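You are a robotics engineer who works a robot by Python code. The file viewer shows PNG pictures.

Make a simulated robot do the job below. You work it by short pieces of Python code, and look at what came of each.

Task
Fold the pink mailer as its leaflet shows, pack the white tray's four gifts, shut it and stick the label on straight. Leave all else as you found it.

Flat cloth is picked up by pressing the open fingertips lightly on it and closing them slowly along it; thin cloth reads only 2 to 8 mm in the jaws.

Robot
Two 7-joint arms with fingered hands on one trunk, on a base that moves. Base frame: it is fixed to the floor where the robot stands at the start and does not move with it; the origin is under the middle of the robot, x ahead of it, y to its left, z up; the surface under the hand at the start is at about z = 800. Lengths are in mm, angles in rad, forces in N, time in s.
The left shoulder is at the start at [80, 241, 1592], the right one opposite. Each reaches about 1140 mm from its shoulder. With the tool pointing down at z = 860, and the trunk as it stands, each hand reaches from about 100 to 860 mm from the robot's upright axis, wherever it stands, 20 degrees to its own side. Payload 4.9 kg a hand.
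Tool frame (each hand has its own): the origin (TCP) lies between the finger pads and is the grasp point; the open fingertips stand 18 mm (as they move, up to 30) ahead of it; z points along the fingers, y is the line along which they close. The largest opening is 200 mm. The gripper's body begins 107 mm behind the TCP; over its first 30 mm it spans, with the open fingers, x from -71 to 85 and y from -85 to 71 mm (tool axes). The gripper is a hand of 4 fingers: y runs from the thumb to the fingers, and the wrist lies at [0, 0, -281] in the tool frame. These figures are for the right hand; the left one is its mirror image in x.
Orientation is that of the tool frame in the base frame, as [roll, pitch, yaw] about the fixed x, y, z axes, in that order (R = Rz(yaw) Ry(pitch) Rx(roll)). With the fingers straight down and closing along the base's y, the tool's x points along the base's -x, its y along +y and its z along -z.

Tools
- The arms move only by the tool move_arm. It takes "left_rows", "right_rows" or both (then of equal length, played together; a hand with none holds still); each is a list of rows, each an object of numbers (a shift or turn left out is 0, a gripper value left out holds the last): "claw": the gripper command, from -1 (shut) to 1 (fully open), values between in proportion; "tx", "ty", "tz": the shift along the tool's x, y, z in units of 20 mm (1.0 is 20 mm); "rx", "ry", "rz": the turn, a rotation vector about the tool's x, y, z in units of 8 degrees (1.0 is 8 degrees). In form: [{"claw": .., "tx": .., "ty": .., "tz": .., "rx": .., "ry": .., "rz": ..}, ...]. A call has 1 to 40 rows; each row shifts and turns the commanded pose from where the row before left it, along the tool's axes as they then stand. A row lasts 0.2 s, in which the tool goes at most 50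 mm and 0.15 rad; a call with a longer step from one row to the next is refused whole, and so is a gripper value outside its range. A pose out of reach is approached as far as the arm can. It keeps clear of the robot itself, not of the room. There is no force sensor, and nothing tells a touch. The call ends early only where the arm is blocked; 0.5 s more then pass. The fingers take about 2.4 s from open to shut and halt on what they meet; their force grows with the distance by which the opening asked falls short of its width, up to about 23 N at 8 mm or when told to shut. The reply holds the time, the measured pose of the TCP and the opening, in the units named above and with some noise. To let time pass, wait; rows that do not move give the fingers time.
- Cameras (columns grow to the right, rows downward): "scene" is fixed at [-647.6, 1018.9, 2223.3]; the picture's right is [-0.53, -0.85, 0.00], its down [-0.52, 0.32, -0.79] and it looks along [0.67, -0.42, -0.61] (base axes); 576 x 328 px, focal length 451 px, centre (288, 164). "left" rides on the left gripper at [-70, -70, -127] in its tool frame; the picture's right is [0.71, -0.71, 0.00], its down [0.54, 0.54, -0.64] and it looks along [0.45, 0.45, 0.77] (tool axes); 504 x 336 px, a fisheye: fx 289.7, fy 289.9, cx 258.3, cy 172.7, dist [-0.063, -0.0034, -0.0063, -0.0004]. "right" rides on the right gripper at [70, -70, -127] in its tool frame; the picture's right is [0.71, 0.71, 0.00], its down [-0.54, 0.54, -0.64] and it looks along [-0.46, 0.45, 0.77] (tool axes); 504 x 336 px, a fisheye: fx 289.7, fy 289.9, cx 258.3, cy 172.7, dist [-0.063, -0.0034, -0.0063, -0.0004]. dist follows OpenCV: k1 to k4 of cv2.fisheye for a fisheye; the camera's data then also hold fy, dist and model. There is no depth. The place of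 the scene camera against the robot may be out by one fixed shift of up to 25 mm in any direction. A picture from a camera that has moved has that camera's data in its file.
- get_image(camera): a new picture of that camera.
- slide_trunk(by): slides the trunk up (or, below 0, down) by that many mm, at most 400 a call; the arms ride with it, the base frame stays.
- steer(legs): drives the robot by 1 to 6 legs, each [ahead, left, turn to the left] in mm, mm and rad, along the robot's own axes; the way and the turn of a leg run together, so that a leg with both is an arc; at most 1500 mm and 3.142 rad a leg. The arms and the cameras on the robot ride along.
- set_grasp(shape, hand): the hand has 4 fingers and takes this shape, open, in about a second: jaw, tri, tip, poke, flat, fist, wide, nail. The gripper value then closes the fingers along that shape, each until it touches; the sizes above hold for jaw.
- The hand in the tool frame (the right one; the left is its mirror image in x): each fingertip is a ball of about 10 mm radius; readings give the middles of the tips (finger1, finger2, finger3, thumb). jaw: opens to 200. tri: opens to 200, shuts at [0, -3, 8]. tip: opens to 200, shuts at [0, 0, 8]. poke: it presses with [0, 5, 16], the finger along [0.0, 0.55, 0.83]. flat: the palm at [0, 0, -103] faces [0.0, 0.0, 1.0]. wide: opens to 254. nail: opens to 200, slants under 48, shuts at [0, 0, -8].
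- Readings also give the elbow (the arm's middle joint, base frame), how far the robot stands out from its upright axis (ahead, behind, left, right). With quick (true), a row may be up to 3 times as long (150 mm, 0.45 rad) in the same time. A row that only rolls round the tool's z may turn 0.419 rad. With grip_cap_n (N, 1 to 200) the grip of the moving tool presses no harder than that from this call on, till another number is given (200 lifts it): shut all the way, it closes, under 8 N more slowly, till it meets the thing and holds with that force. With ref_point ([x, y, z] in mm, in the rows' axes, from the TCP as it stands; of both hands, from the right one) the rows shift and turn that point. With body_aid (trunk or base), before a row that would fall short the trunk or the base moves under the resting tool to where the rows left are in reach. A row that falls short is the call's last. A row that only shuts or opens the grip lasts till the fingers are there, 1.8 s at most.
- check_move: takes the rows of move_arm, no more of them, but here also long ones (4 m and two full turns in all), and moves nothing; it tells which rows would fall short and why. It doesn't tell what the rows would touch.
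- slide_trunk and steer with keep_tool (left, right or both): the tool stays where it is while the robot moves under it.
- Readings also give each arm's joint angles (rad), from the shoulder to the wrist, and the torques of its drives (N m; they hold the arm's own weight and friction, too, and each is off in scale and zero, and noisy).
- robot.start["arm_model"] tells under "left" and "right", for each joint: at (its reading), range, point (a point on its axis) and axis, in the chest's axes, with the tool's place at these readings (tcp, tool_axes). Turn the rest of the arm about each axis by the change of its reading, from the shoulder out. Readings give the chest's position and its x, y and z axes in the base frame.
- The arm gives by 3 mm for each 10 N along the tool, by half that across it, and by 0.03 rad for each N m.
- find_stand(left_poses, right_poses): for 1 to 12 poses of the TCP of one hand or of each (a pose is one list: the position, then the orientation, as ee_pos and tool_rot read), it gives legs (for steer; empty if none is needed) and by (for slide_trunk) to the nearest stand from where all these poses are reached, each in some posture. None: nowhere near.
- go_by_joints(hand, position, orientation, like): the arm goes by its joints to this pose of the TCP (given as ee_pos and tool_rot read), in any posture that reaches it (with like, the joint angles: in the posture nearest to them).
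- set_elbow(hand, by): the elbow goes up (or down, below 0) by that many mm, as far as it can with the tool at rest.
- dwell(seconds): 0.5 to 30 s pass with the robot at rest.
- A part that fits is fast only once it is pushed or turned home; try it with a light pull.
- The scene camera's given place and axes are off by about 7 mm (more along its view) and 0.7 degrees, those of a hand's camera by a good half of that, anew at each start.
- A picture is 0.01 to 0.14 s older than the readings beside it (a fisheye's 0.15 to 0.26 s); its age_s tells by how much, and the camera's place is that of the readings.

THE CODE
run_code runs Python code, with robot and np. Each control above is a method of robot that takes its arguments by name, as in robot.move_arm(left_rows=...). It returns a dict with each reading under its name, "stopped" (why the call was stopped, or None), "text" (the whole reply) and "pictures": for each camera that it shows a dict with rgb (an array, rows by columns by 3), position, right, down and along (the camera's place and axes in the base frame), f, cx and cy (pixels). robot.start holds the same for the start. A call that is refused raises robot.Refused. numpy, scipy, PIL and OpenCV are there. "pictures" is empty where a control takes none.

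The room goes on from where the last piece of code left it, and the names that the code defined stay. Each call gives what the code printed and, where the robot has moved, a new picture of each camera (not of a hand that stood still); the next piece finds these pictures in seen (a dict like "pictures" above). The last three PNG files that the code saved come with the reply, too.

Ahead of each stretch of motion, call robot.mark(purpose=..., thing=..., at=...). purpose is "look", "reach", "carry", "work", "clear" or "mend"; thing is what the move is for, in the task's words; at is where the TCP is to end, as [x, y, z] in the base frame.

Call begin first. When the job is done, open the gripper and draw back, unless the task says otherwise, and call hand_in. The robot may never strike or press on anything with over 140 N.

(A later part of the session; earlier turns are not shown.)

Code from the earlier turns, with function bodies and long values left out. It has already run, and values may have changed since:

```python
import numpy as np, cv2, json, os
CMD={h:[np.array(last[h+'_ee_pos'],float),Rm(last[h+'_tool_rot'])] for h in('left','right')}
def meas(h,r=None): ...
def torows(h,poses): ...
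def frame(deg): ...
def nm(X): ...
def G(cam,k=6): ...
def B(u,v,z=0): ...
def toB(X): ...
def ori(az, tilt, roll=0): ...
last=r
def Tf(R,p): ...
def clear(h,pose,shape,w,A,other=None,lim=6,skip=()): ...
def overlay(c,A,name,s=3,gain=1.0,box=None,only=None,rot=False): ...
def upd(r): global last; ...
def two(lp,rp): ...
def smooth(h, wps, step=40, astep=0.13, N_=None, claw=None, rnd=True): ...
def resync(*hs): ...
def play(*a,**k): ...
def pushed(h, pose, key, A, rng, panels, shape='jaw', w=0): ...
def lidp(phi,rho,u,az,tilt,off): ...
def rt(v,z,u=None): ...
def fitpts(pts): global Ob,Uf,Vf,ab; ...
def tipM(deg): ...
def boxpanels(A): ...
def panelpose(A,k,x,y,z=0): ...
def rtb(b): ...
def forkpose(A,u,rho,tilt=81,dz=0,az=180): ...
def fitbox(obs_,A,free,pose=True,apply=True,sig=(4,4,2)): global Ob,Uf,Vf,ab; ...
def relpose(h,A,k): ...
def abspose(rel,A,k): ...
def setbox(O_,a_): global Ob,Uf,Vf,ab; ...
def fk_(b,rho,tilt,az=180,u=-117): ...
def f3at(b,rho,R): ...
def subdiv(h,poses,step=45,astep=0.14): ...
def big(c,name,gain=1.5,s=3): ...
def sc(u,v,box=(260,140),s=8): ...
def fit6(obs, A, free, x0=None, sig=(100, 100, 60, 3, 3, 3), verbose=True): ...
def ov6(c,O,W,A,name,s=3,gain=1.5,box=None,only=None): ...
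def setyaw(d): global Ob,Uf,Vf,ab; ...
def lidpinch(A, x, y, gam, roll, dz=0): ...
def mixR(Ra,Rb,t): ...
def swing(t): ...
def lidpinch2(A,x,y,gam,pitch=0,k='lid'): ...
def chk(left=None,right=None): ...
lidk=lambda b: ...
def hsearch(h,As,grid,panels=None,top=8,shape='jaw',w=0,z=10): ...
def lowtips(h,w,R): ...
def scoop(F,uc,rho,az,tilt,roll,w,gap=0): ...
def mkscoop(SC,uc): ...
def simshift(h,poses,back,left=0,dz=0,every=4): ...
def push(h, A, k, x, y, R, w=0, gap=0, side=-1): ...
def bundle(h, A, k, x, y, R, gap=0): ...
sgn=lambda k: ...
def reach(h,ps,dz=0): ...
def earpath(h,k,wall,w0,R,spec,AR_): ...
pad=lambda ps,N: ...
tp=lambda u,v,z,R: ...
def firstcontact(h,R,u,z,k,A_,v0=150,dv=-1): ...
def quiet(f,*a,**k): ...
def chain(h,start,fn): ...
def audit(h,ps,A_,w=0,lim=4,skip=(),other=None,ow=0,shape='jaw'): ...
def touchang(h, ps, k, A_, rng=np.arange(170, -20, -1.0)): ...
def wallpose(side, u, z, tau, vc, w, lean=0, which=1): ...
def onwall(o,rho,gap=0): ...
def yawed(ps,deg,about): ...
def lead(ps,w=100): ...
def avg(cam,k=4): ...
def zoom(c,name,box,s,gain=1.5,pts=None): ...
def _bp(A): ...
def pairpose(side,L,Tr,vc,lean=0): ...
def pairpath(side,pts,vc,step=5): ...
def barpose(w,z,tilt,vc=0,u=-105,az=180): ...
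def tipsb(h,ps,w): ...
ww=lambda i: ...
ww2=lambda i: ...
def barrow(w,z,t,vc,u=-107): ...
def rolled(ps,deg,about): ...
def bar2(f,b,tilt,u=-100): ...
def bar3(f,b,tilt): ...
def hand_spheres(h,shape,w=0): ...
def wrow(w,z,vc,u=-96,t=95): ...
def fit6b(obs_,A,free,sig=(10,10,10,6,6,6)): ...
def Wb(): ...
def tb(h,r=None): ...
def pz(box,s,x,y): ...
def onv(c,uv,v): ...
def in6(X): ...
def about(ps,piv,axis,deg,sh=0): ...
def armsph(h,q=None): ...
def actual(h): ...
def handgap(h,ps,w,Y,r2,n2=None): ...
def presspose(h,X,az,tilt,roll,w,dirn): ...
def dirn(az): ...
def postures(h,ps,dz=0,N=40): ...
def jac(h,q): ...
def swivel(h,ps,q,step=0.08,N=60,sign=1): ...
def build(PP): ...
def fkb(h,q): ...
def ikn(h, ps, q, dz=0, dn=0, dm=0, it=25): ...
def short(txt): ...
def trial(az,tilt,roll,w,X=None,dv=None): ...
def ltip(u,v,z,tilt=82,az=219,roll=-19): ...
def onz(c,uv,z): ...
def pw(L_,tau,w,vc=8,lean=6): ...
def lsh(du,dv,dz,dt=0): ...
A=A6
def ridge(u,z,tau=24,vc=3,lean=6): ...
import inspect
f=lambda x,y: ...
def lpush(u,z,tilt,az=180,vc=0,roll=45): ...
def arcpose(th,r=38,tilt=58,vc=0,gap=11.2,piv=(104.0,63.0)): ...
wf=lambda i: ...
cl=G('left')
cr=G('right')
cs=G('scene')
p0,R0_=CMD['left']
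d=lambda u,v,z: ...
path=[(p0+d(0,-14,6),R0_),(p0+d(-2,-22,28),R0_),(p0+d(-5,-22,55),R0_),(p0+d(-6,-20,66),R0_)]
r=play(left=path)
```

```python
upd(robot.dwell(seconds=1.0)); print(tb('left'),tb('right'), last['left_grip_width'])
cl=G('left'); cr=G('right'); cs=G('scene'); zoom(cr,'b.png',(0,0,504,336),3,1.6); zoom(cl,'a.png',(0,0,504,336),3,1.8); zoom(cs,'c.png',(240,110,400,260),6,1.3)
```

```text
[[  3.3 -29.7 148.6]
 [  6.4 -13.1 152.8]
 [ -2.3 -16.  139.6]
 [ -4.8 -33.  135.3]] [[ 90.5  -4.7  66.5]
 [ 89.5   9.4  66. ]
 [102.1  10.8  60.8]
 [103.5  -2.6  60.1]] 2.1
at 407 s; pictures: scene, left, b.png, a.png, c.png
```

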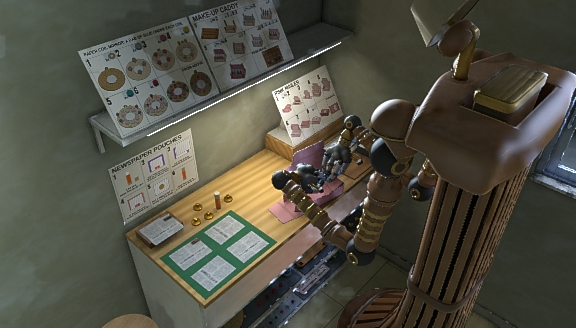

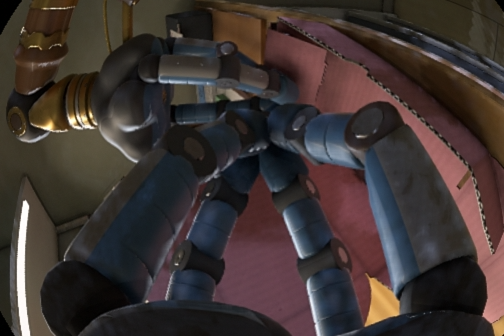

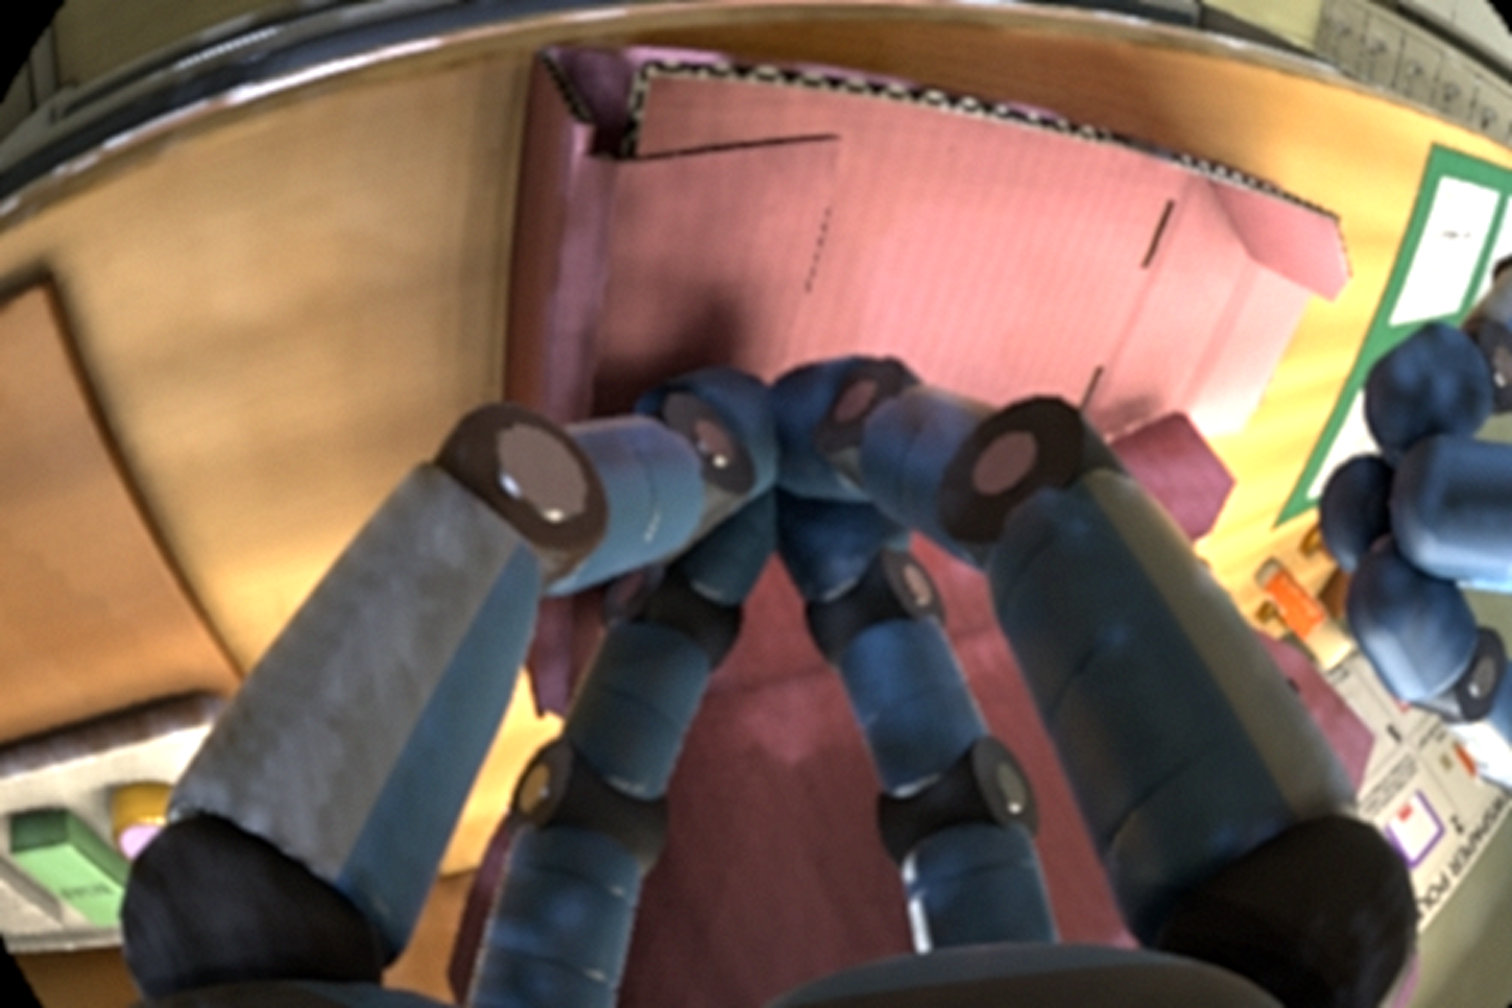

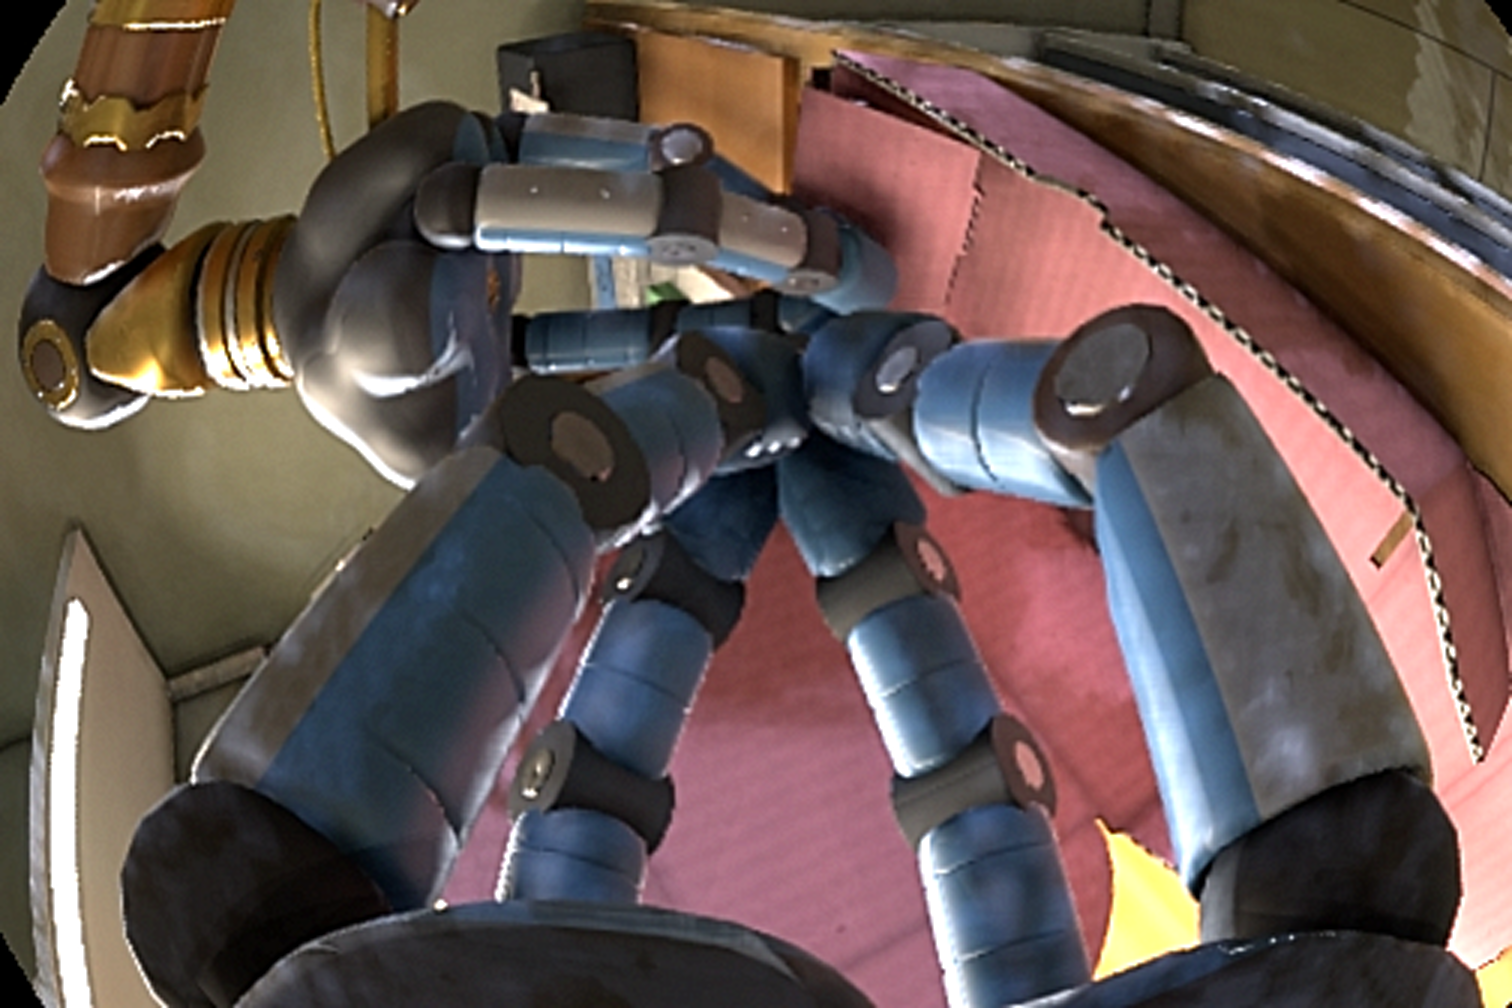

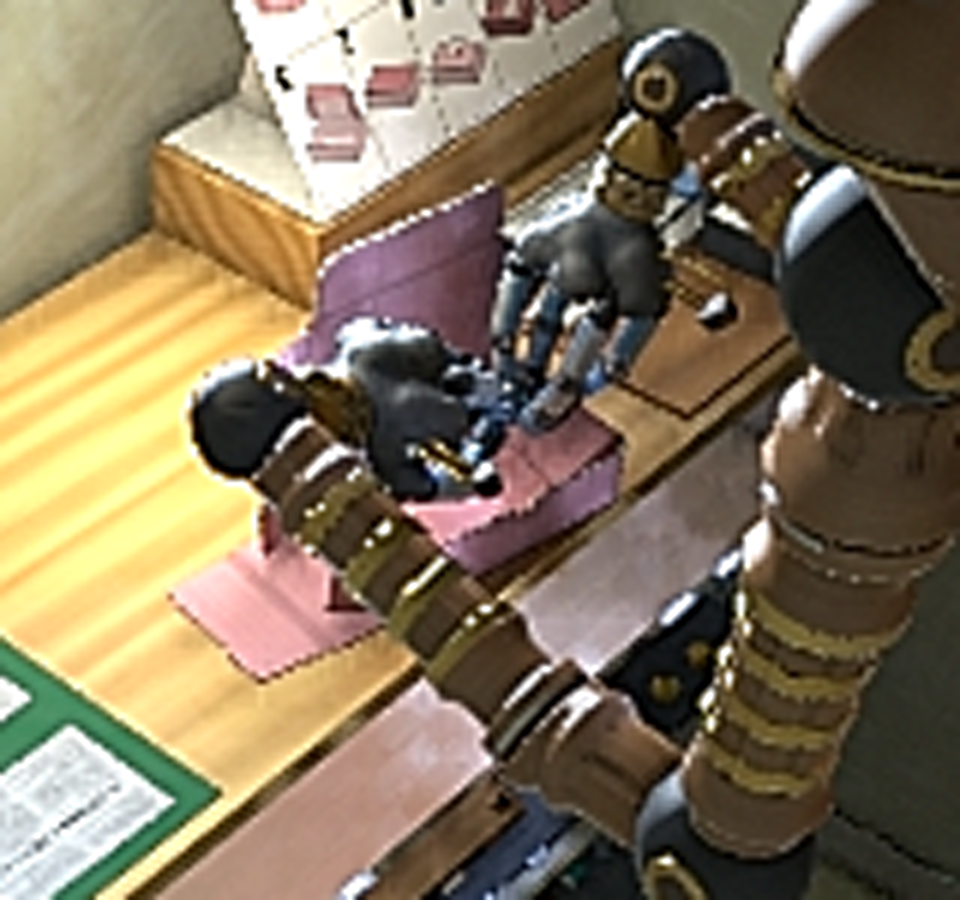

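```python
for k,(M,poly) in boxpanels(A).items(): print(k, np.round(M[:3,3],1), np.round(M[:3,0],2), np.round(M[:3,1],2), np.round(poly,1).tolist())
```

```text
base [0. 0. 0.] [1. 0. 0.] [0. 1. 0.] [[-109.5, -67.5], [109.5, -67.5], [109.5, 67.5], [-109.5, 67.5]]
F [  0.  -67.5   0. ] [-1.  0.  0.] [-0.   -0.11  0.99] [[-106.0, 0.0], [106.0, 0.0], [106.0, 63.5], [-106.0, 63.5]]
eFL [-106.   -67.5    0. ] [-0.    0.11 -0.99] [-0.86  0.51  0.06] [[-1.5, 0.0], [-7.6, 64.0], [-44.0, 63.0], [-57.0, 35.0], [-60.0, 0.0]]
eFR [106.  -67.5   0. ] [-0.   -0.11  0.99] [0.03 0.99 0.11] [[1.5, 0.0], [7.6, 64.0], [44.0, 63.0], [57.0, 35.0], [60.0, 0.0]]
B [ 0.  67.5  0. ] [1. 0. 0.] [0.   0.15 0.99] [[-106.0, 0.0], [106.0, 0.0], [106.0, 63.5], [-106.0, 63.5]]
eBR [106.   67.5   0. ] [ 0.   -0.15 -0.99] [ 0.03 -0.99  0.15] [[-1.5, 0.0], [-7.6, 64.0], [-44.0, 63.0], [-57.0, 35.0], [-60.0, 0.0]]
eBL [-106.    67.5    0. ] [0.   0.15 0.99] [-0.88 -0.47  0.07] [[1.5, 0.0], [7.6, 64.0], [44.0, 63.0], [57.0, 35.0], [60.0, 0.0]]
lid [ 0.  76.8 62.8] [1. 0. 0.] [ 0.   -0.01  1.  ] [[-98.5, 0.0], [98.5, 0.0], [98.5, 130.0], [-98.5, 130.0]]
tuck [  0.   75.4 192.8] [1. 0. 0.] [ 0.   -0.01  1.  ] [[-93.0, 0.0], [93.0, 0.0], [93.0, 40.0], [87.0, 52.0], [76.0, 57.0], [-76.0, 57.0], [-87.0, 52.0], [-93.0, 40.0]]
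dR [98.5 76.8 62.8] [ 0.    0.01 -1.  ] [ 1. -0.  0.] [[-1.0, 0.0], [-6.0, 15.0], [-20.0, 30.0], [-42.0, 45.0], [-65.0, 53.0], [-105.0, 53.0], [-124.0, 0.0]]
dL [-98.5  76.8  62.8] [ 0.   -0.01  1.  ] [-1. -0.  0.] [[1.0, 0.0], [6.0, 15.0], [20.0, 30.0], [42.0, 45.0], [65.0, 53.0], [105.0, 53.0], [124.0, 0.0]]
oR [109.5   0.    0. ] [ 0. -1.  0.] [0.03 0.   1.  ] [[-68.0, 0.0], [68.0, 0.0], [68.0, 62.5], [-68.0, 62.5]]
sR [111.1   0.   62.5] [ 0. -1.  0.] [-0.98 -0.    0.2 ] [[-64.0, 0.0], [64.0, 0.0], [64.0, 8.5], [-64.0, 8.5]]
iR [102.8  -0.   64.2] [ 0. -1.  0.] [-0.75 -0.   -0.66] [[-64.0, 0.0], [64.0, 0.0], [64.0, 61.0], [-64.0, 61.0]]
oL [-109.5    0.     0. ] [0. 1. 0.] [-1.  0.  0.] [[-68.0, 0.0], [68.0, 0.0], [68.0, 62.5], [-68.0, 62.5]]
sL [-172.    0.    0.] [0. 1. 0.] [-1.  0.  0.] [[-64.0, 0.0], [64.0, 0.0], [64.0, 8.5], [-64.0, 8.5]]
iL [-180.5    0.     0. ] [0. 1. 0.] [-1.  0.  0.] [[-64.0, 0.0], [64.0, 0.0], [64.0, 61.0], [-64.0, 61.0]]
at 407 s; pictures: none, as the robot has not moved
```

```python
obs_=[(cr,('base',-102.4,-49),(1171,201)),(cr,('base',-102.4,-21.5),(1146,266)),(cr,('base',-102.4,21.5),(1100,368)),
(cr,('base',109.5,-67.5),(543,52)),(cr,('oR',68,62.5),(586,120)),(cr,('F',-106,63.5),(641,66)),(cr,('iR',64,61),(840,137)),(cr,('iR',64,0),(617,158)),(cr,('sR',64,0),(593,154)),
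(cl,('F',-106,63.5),(836,53)),(cl,('iR',64,61),(979,153)),(cl,('iR',64,0),(805,88)),(cl,('base',-102.4,-21.5),(1377,563)),(cl,('F',106,63.5),(1410,505)),(cl,('base',-109.5,67.5),(1100,820))]
O,W,A3=fit6b(obs_[:-1],A,['F','oR','sR','iR'],sig=(30,30,1,0.5,0.5,20))
ov6(cr,O,W,A3,'a.png',s=3,gain=1.6,only=['oR','sR','iR','F','base','oL','eFL','eBL'])
ov6(cl,O,W,A3,'b.png',s=3,gain=1.6,only=['oR','sR','iR','F','base','oL','eFL','B'])
ov6(cs,O,W,A3,'c.png',s=6,gain=1.3,box=(240,110,400,260))
```

```text
d [ 26.   18.2  -1.5   0.6   0.5 -10. ] {'F': 80.2, 'oR': 87.1, 'sR': 30.3, 'iR': 92.4} rms 1.0 [-0.3, -0.5, -0.8, 0.1, 0.7, -1.0, -1.3, 0.3, 0.2, 1.2, 0.2, -0.3, 1.4, -1.5, 0.8, 1.6, -1.4, -0.1, -0.9, -0.6, 0.4, -2.2, -0.2, 0.2, -0.6, 2.4, 0.1, 0.9]
at 407 s; pictures: a.png, b.png, c.png
```

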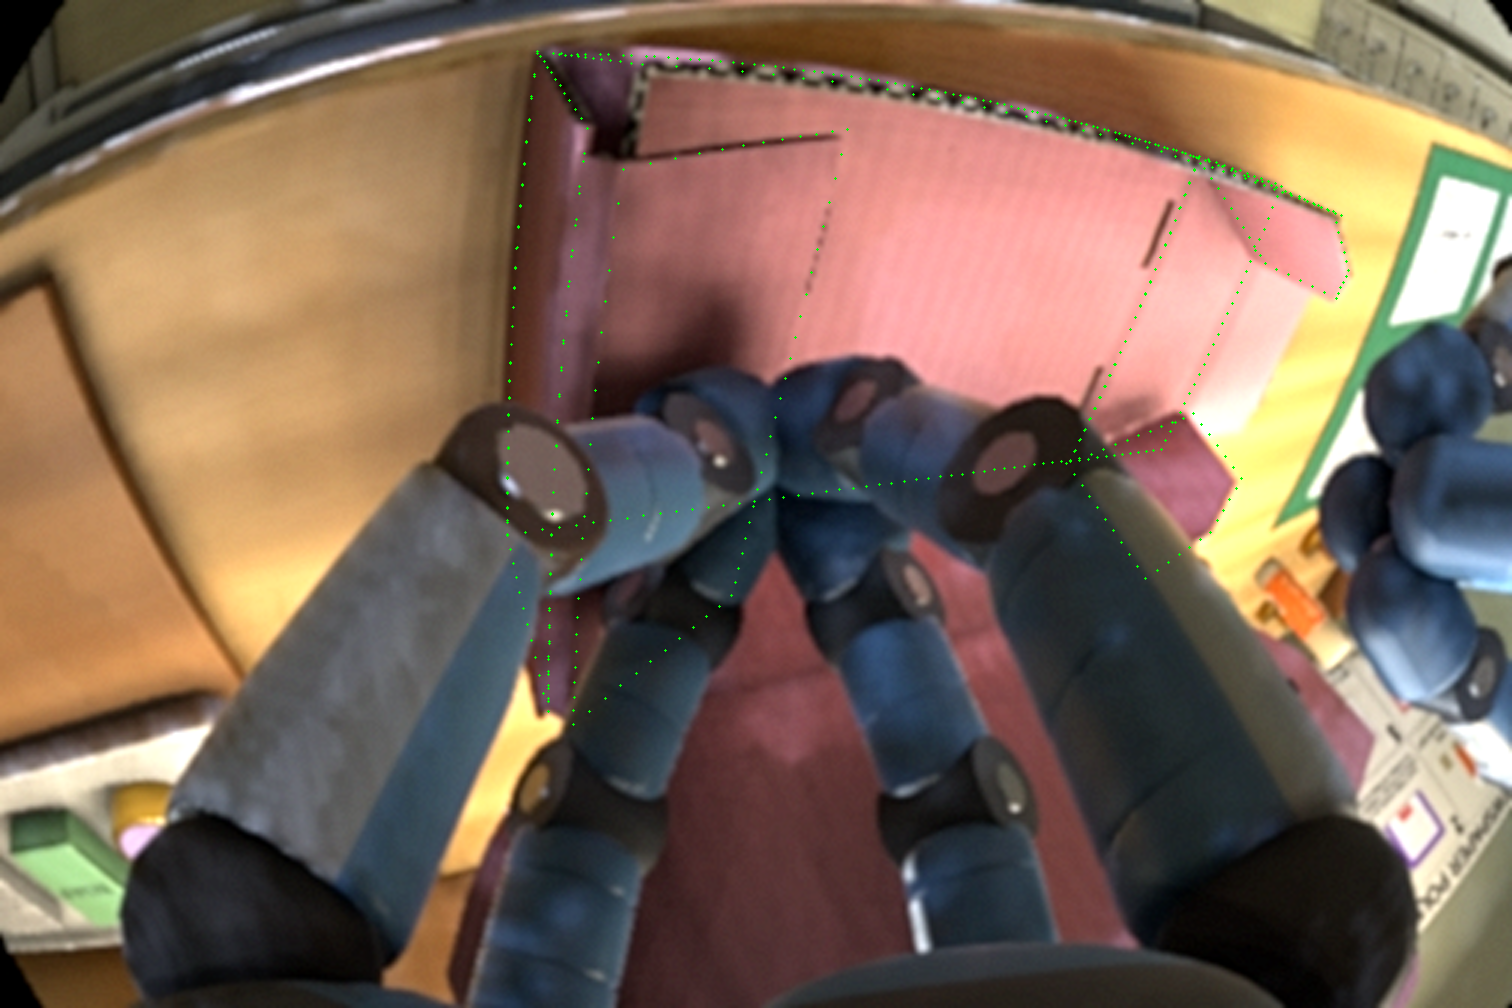

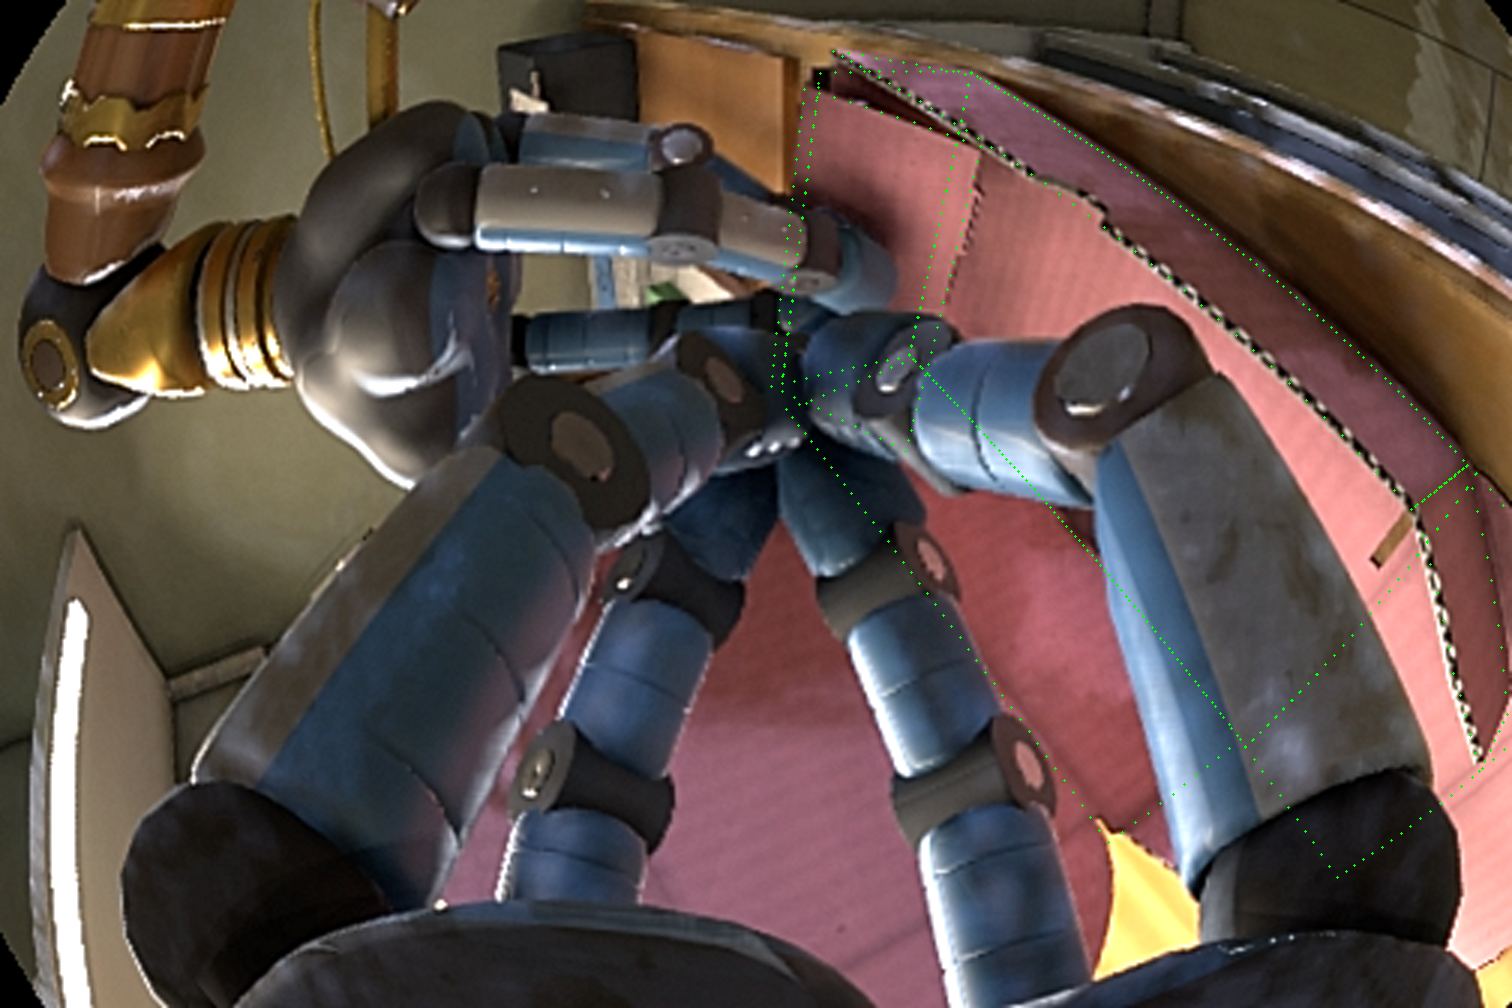

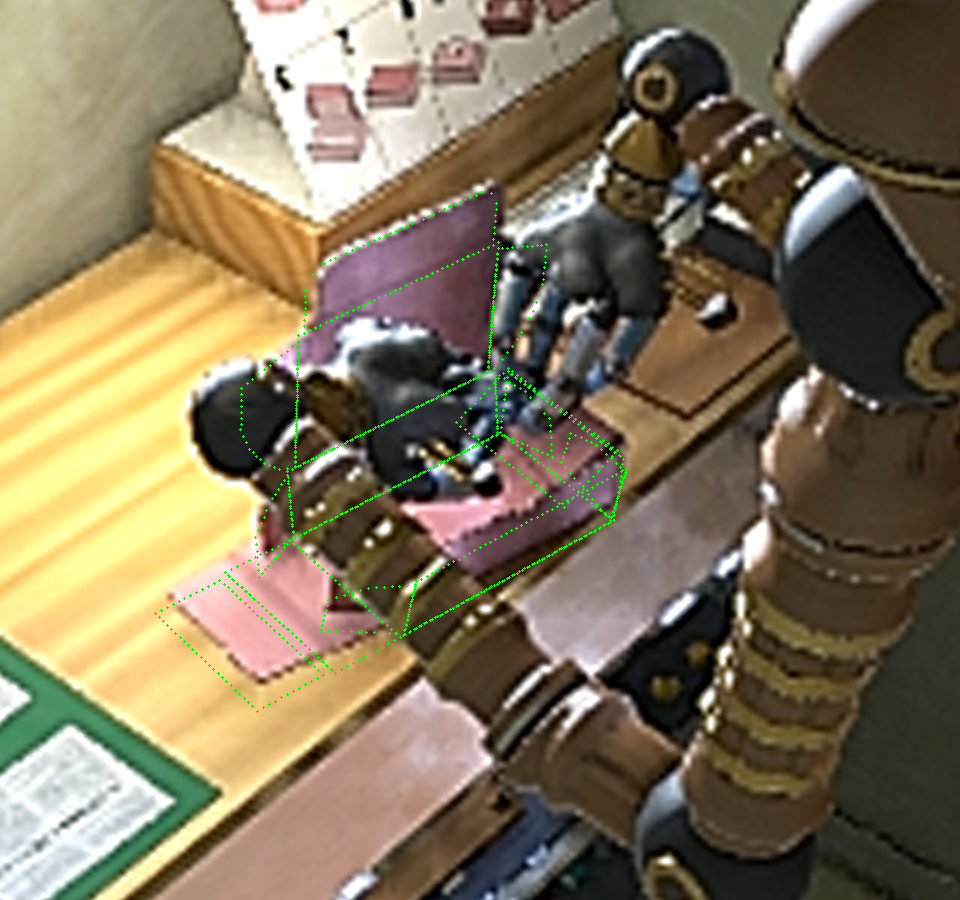

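```python
Ob=np.array([O[0],O[1],803.]); ab=np.degrees(np.arctan2(W[1,1],W[0,1])); Uf,Vf=frame(ab); A=A3
print(nm(Ob),ab,tb('left'),tb('right'))
for uv in [(109.5,-67.5),(-109.5,-67.5)]: print(nm(B(*uv,0)))
far=barpose(254,30,95,0,-200); near=barpose(254,30,95,0,-108)
print(toB(far[0]),toB(near[0]), toB(barpose(196,44,95,0,-97)[0]))
p0,R0_=CMD['left']
wps=[(B(-120,-22,150),ori(180,76,43)),(B(-205,-5,135),ori(180,92,45)),(B(-215,0,128),ori(180,95,45))]
pathL=smooth('left',wps,step=35,astep=0.11); print(len(pathL),short(chk(left=pathL)))
for i,q in enumerate(pathL):
    print(i,toB(q[0]).round(),[ (w,clear('left',q[:2],'wide',w,A,lim=8)[:2]) for w in (0,60,130,254)])
p2=[(B(u,0,128),ori(180,95,45)) for u in (-190,-160,-135,-112)]
for q in p2: print(toB(q[0]).round(),clear('left',q,'wide',254,A,lim=12)[:3])
print(clear('left',(B(-112,0,124),ori(180,95,45)),'wide',221,A,lim=12)[:5])
print(short(chk(left=pathL+p2)))
```

```text
[632.3 -95.4 803. ] 5.873605805257755 [[-14.  -51.1 148.6]
 [-13.9 -34.2 152.8]
 [-21.9 -38.6 139.6]
 [-21.4 -55.8 135.3]] [[ 67.6 -11.3  66.5]
 [ 64.    2.4  66. ]
 [ 76.3   6.   60.8]
 [ 80.   -7.   60.1]]
[ 548.3 -192.8  803. ]
[583.   23.4 803. ]
[-1.99477341e+02  5.86611602e-14  1.27289397e+02] [-1.07477341e+02  7.40653198e-15  1.27289397e+02] [-1.11625427e+02  5.09593130e-14  1.19379685e+02]
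7 every row is in reach
0 [-54. -40. 155.] [(0, []), (60, []), (130, []), (254, [('tuck', 'f2tip', 7)])]
1 [-80. -32. 153.] [(0, []), (60, []), (130, []), (254, [('eBL', 'f3tip', -2), ('tuck', 'f2tip', 1)])]
2 [-107.  -25.  151.] [(0, []), (60, []), (130, []), (254, [('tuck', 'f2tip', -2), ('tuck', 'f2d', 2)])]
3 [-135.  -19.  149.] [(0, []), (60, []), (130, []), (254, [])]
4 [-166.  -13.  144.] [(0, []), (60, []), (130, []), (254, [])]
5 [-194.   -8.  138.] [(0, []), (60, []), (130, []), (254, [])]
6 [-215.   -0.  128.] [(0, []), (60, []), (130, []), (254, [])]
[-190.    0.  128.] []
[-160.   -0.  128.] []
[-135.    0.  128.] []
[-112.    0.  128.] [('eFL', 'thd', 12)]
[('F', 'thd', -3), ('eFL', 'thd', -3), ('F', 'thtip', -2), ('B', 'f3d', -2), ('eBL', 'f3d', -2)]
every row is in reach
at 407 s; pictures: scene
```

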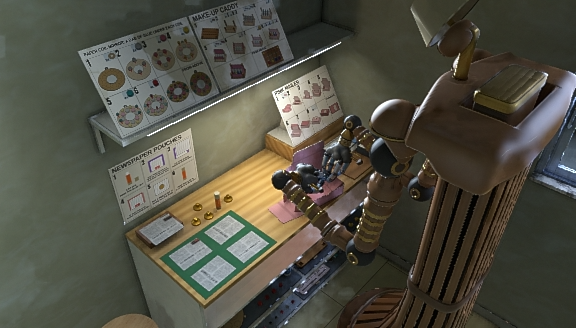

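```python
pathL=smooth('left',wps,step=35,astep=0.11,N_=13)
pathL[2]=pathL[2]+(1,)
for i,q in enumerate(pathL):
    w_=int(min(254,max(0,(i-1)*30))); c=clear('left',q[:2],'wide',w_,A,lim=8)
    if c: print(i,w_,c[:2])
robot.mark(purpose='reach',thing='pink mailer: front and back walls',at=[float(x) for x in B(-112,0,124)])
r=play(left=pathL); print(tb('left'))
cl=G('left'); zoom(cl,'a.png',(0,0,504,336),3,1.6)
```

```text
>> left joints allow a turn about the tool's z of: [1.92, -4.189]
left [618.7 283.8 922.7] err [ 5.3 -1.6 -8.3] [-0.7  0.8 -0.4] w 253.4 wide q [ 0.75  0.52 -0.82  0.86  1.97 -1.87 -1.08]
right [641.4  -4.1 877.2] err [0.7 2.2 0.1] [-0.2  0.3  0.2] w 0.0 jaw q [-1.    0.11  1.02  1.95  0.35 -1.92 -0.72]
t 410.7 stopped None
[[-232.4  -90.8  217.6]
 [-229.7  103.7  213.7]
 [-211.7  101.8   19.5]
 [-216.   -93.1   22.8]]
at 411 s; pictures: scene, left, a.png
```

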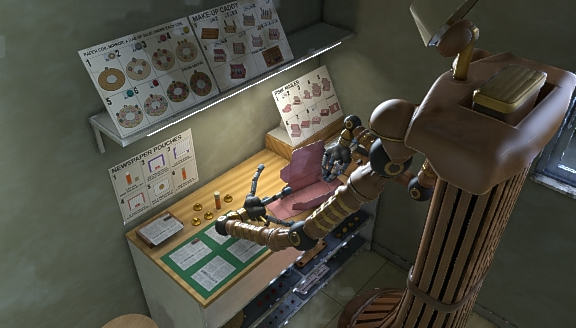

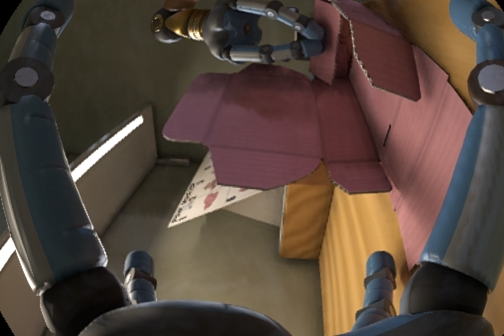

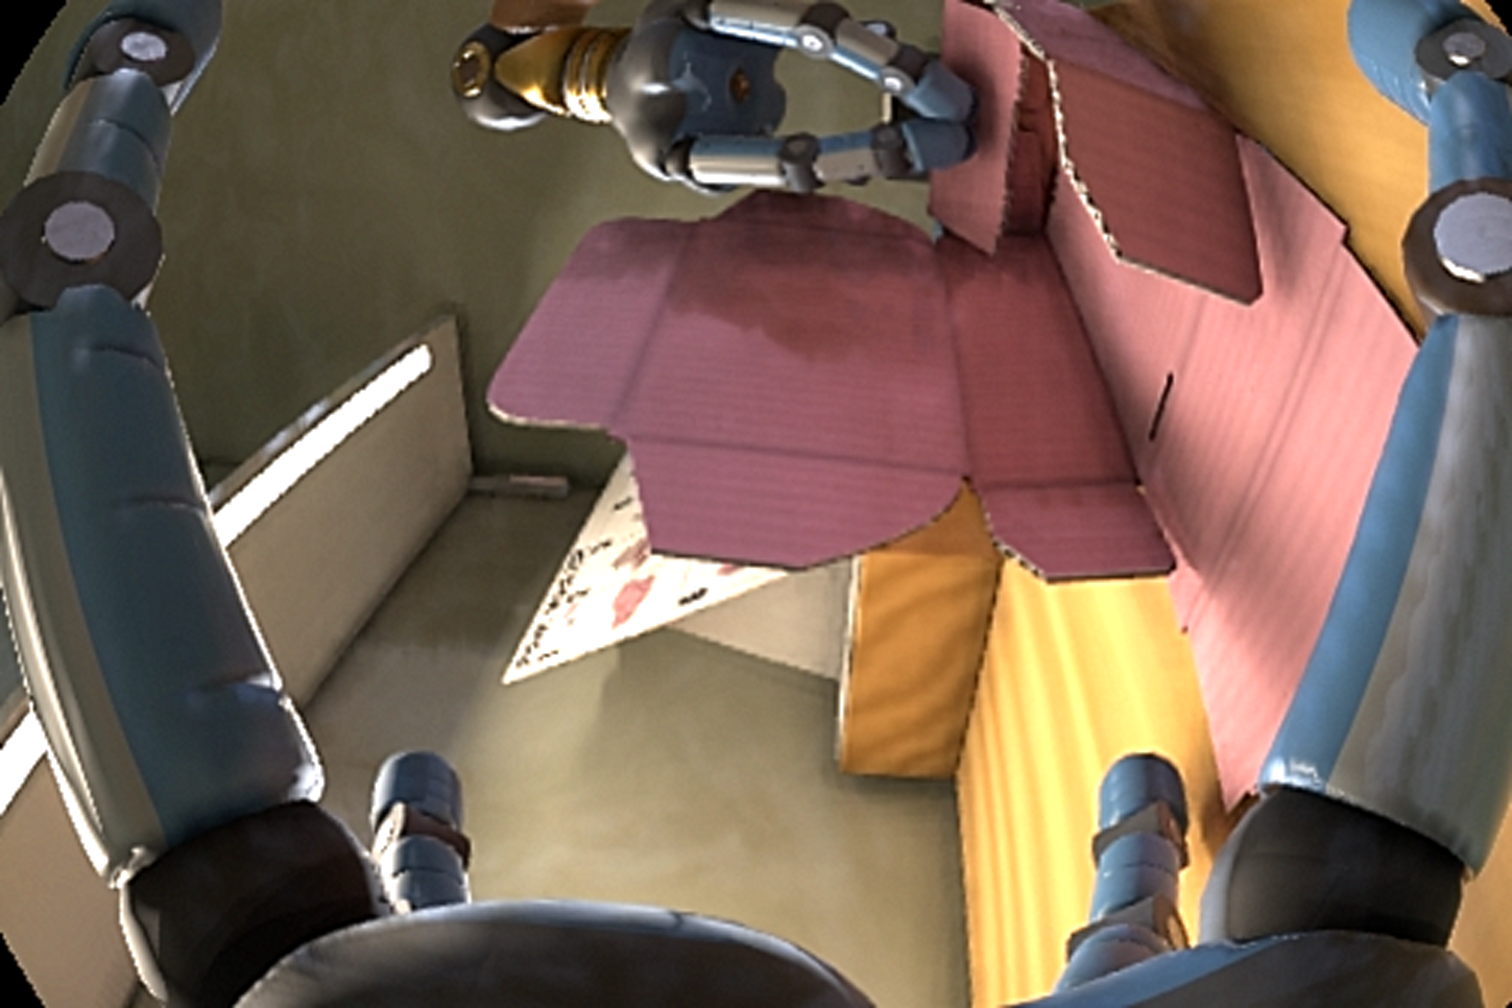

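```python
g=robot.get_image(camera='left'); print([k for k in g.keys()][:12])
overlay(cl,A,'a.png',s=3,gain=1.6)
print(cl['position'], meas('left')[0]+meas('left')[1]@[-70,-70,-127])
```

```text
['stopped', 'text', 'taken', 'pictures']
[508.4 399.7 912.1] [508.02923372 400.2507517  911.73624518]
at 411 s; pictures: a.png
```

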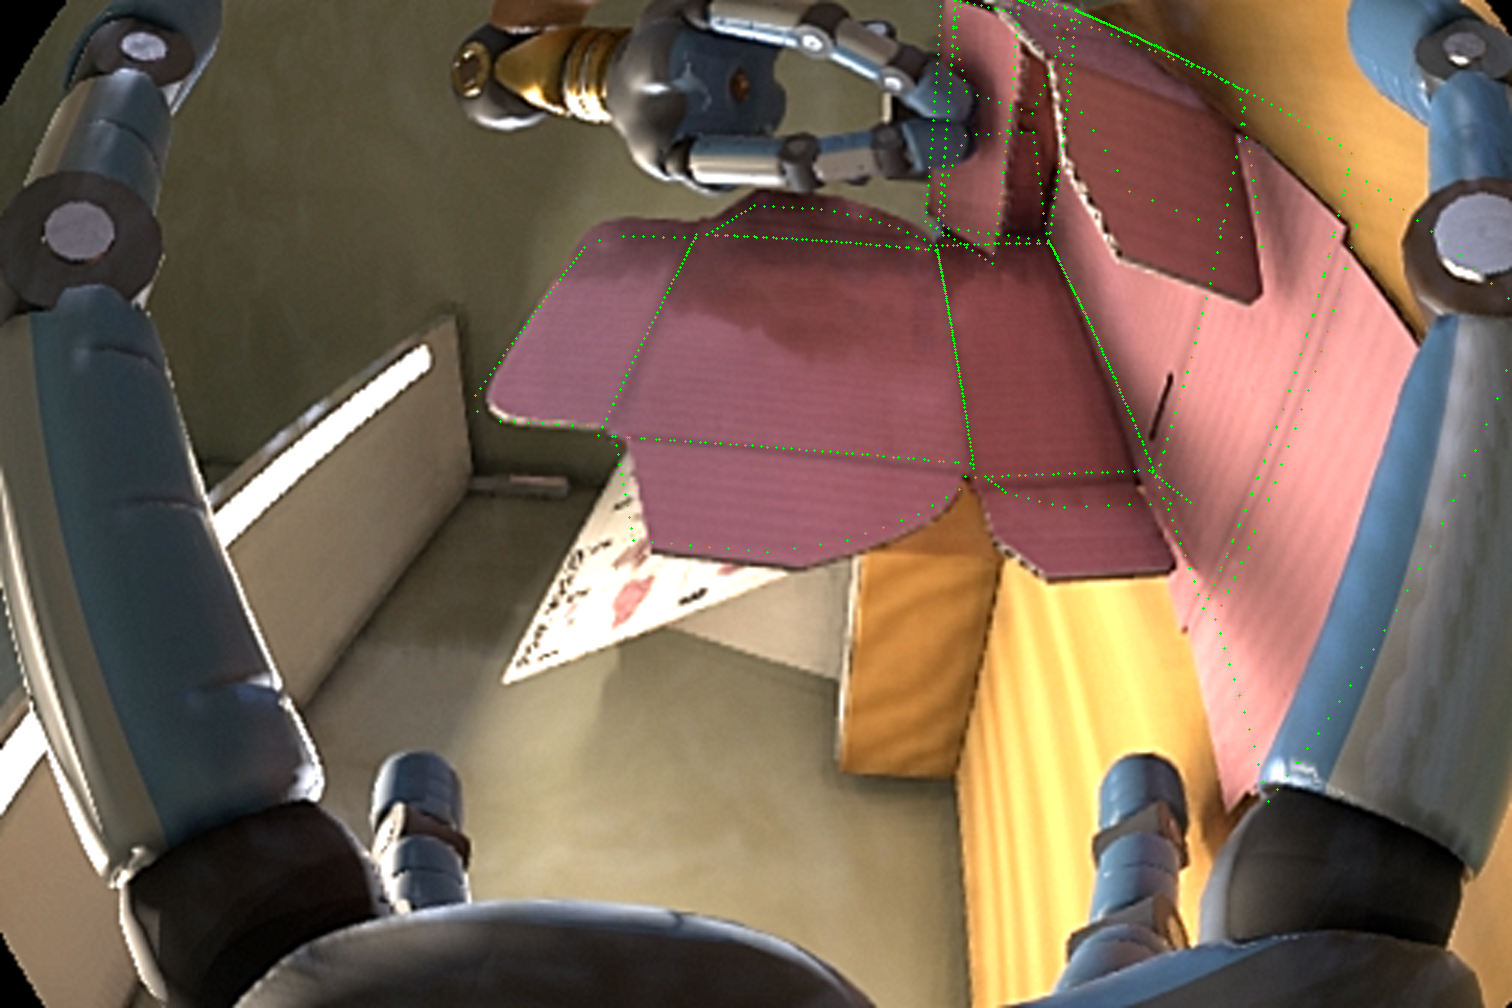

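```python
resync('left')
cr=G('right'); zoom(cr,'b.png',(0,0,504,336),3,1.6)
```

```text
at 411 s; pictures: b.png
```

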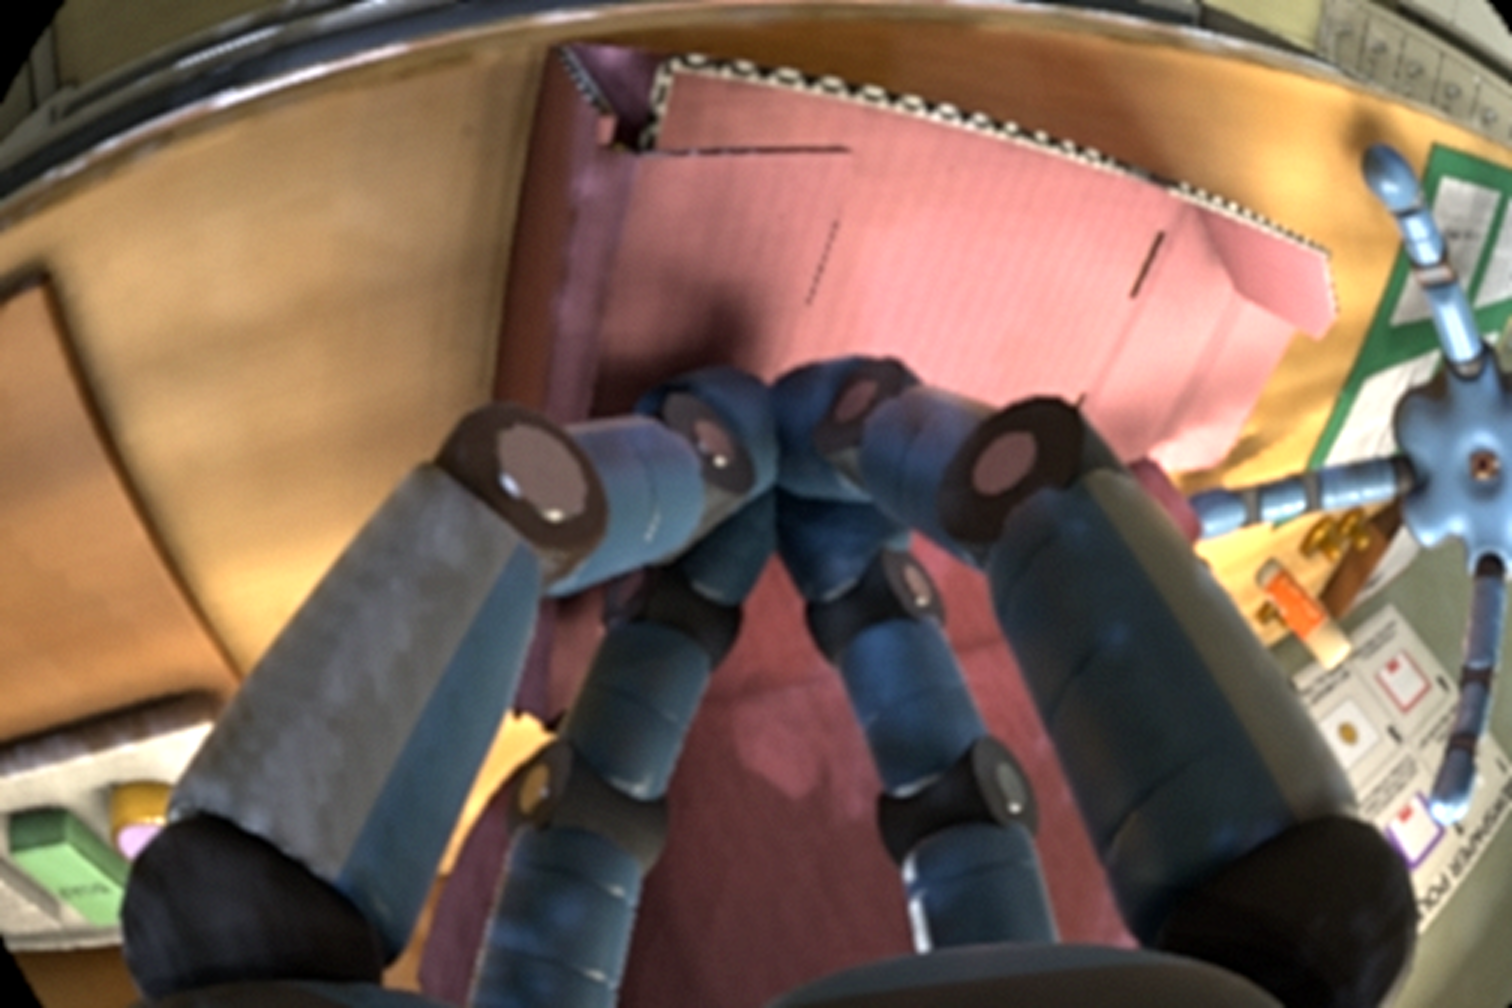

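```python
obs_=[(cr,('base',-102.4,-49),(1162,232)),(cr,('base',-102.4,-21.5),(1134,296)),(cr,('base',-102.4,21.5),(1084,395)),
(cr,('base',109.5,-67.5),(562,48)),(cr,('oR',68,62.5),(607,115)),(cr,('F',-106,63.5),(666,63)),(cr,('iR',64,61),(851,150)),(cr,('iR',64,0),(637,152)),
(cl,('base',-102.4,49),(1152,438)),(cl,('base',-102.4,21.5),(1171,375)),(cl,('iR',-64,61),(992,253)),(cl,('iR',-64,0),(930,210)),(cl,('base',106,67.5),(1046,232)),(cl,('base',-106,67.5),(1140,484)),
(cl,('lid',-98.5,0),(965,474)),(cl,('lid',-98.5,130),(612,432)),(cl,('eFL',-7.6,64),(1260,300)),(cl,('eFL',-44,63),(1120,260)),(cl,('eBL',7.6,64),(1174,571)),(cl,('eBL',44,63),(1046,579)),(cl,('dL',105,53),(653,551))]
O,W,A3=fit6b(obs_,A,['F','oR','sR','iR','B','lid','eFL','eBL'],sig=(30,30,1,0.5,0.5,20))
ov6(cr,O,W,A3,'a.png',s=3,gain=1.6,only=['oR','sR','iR','F','base','oL','eFL','eBL'])
ov6(cl,O,W,A3,'b.png',s=3,gain=1.6)
```

```text
d [ 2.6  4.9  0.3 -1.   0.  -4.6] {'F': 82.2, 'oR': 84.9, 'sR': 34.2, 'iR': 90.9, 'B': 82.7, 'lid': 12.2, 'eFL': 24.9, 'eBL': 18.6} rms 1.17 [0.1, -0.0, -1.2, 0.1, -1.3, -1.2, -1.7, -2.6, -1.1, -0.4, 1.4, 0.6, 0.7, -2.7, -0.2, 0.7, -0.1, 0.5, 0.1, 0.1, -0.2, 2.1, -2.2, 0.5, 1.8, -0.1, 0.3, 0.7, 1.2, 1.1, -1.2, 0.7, -0.8, 0.4, 1.0, -0.4, -2.1, 0.5, 1.0, -0.8, -2.2, -0.8]
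at 411 s; pictures: a.png, b.png
```

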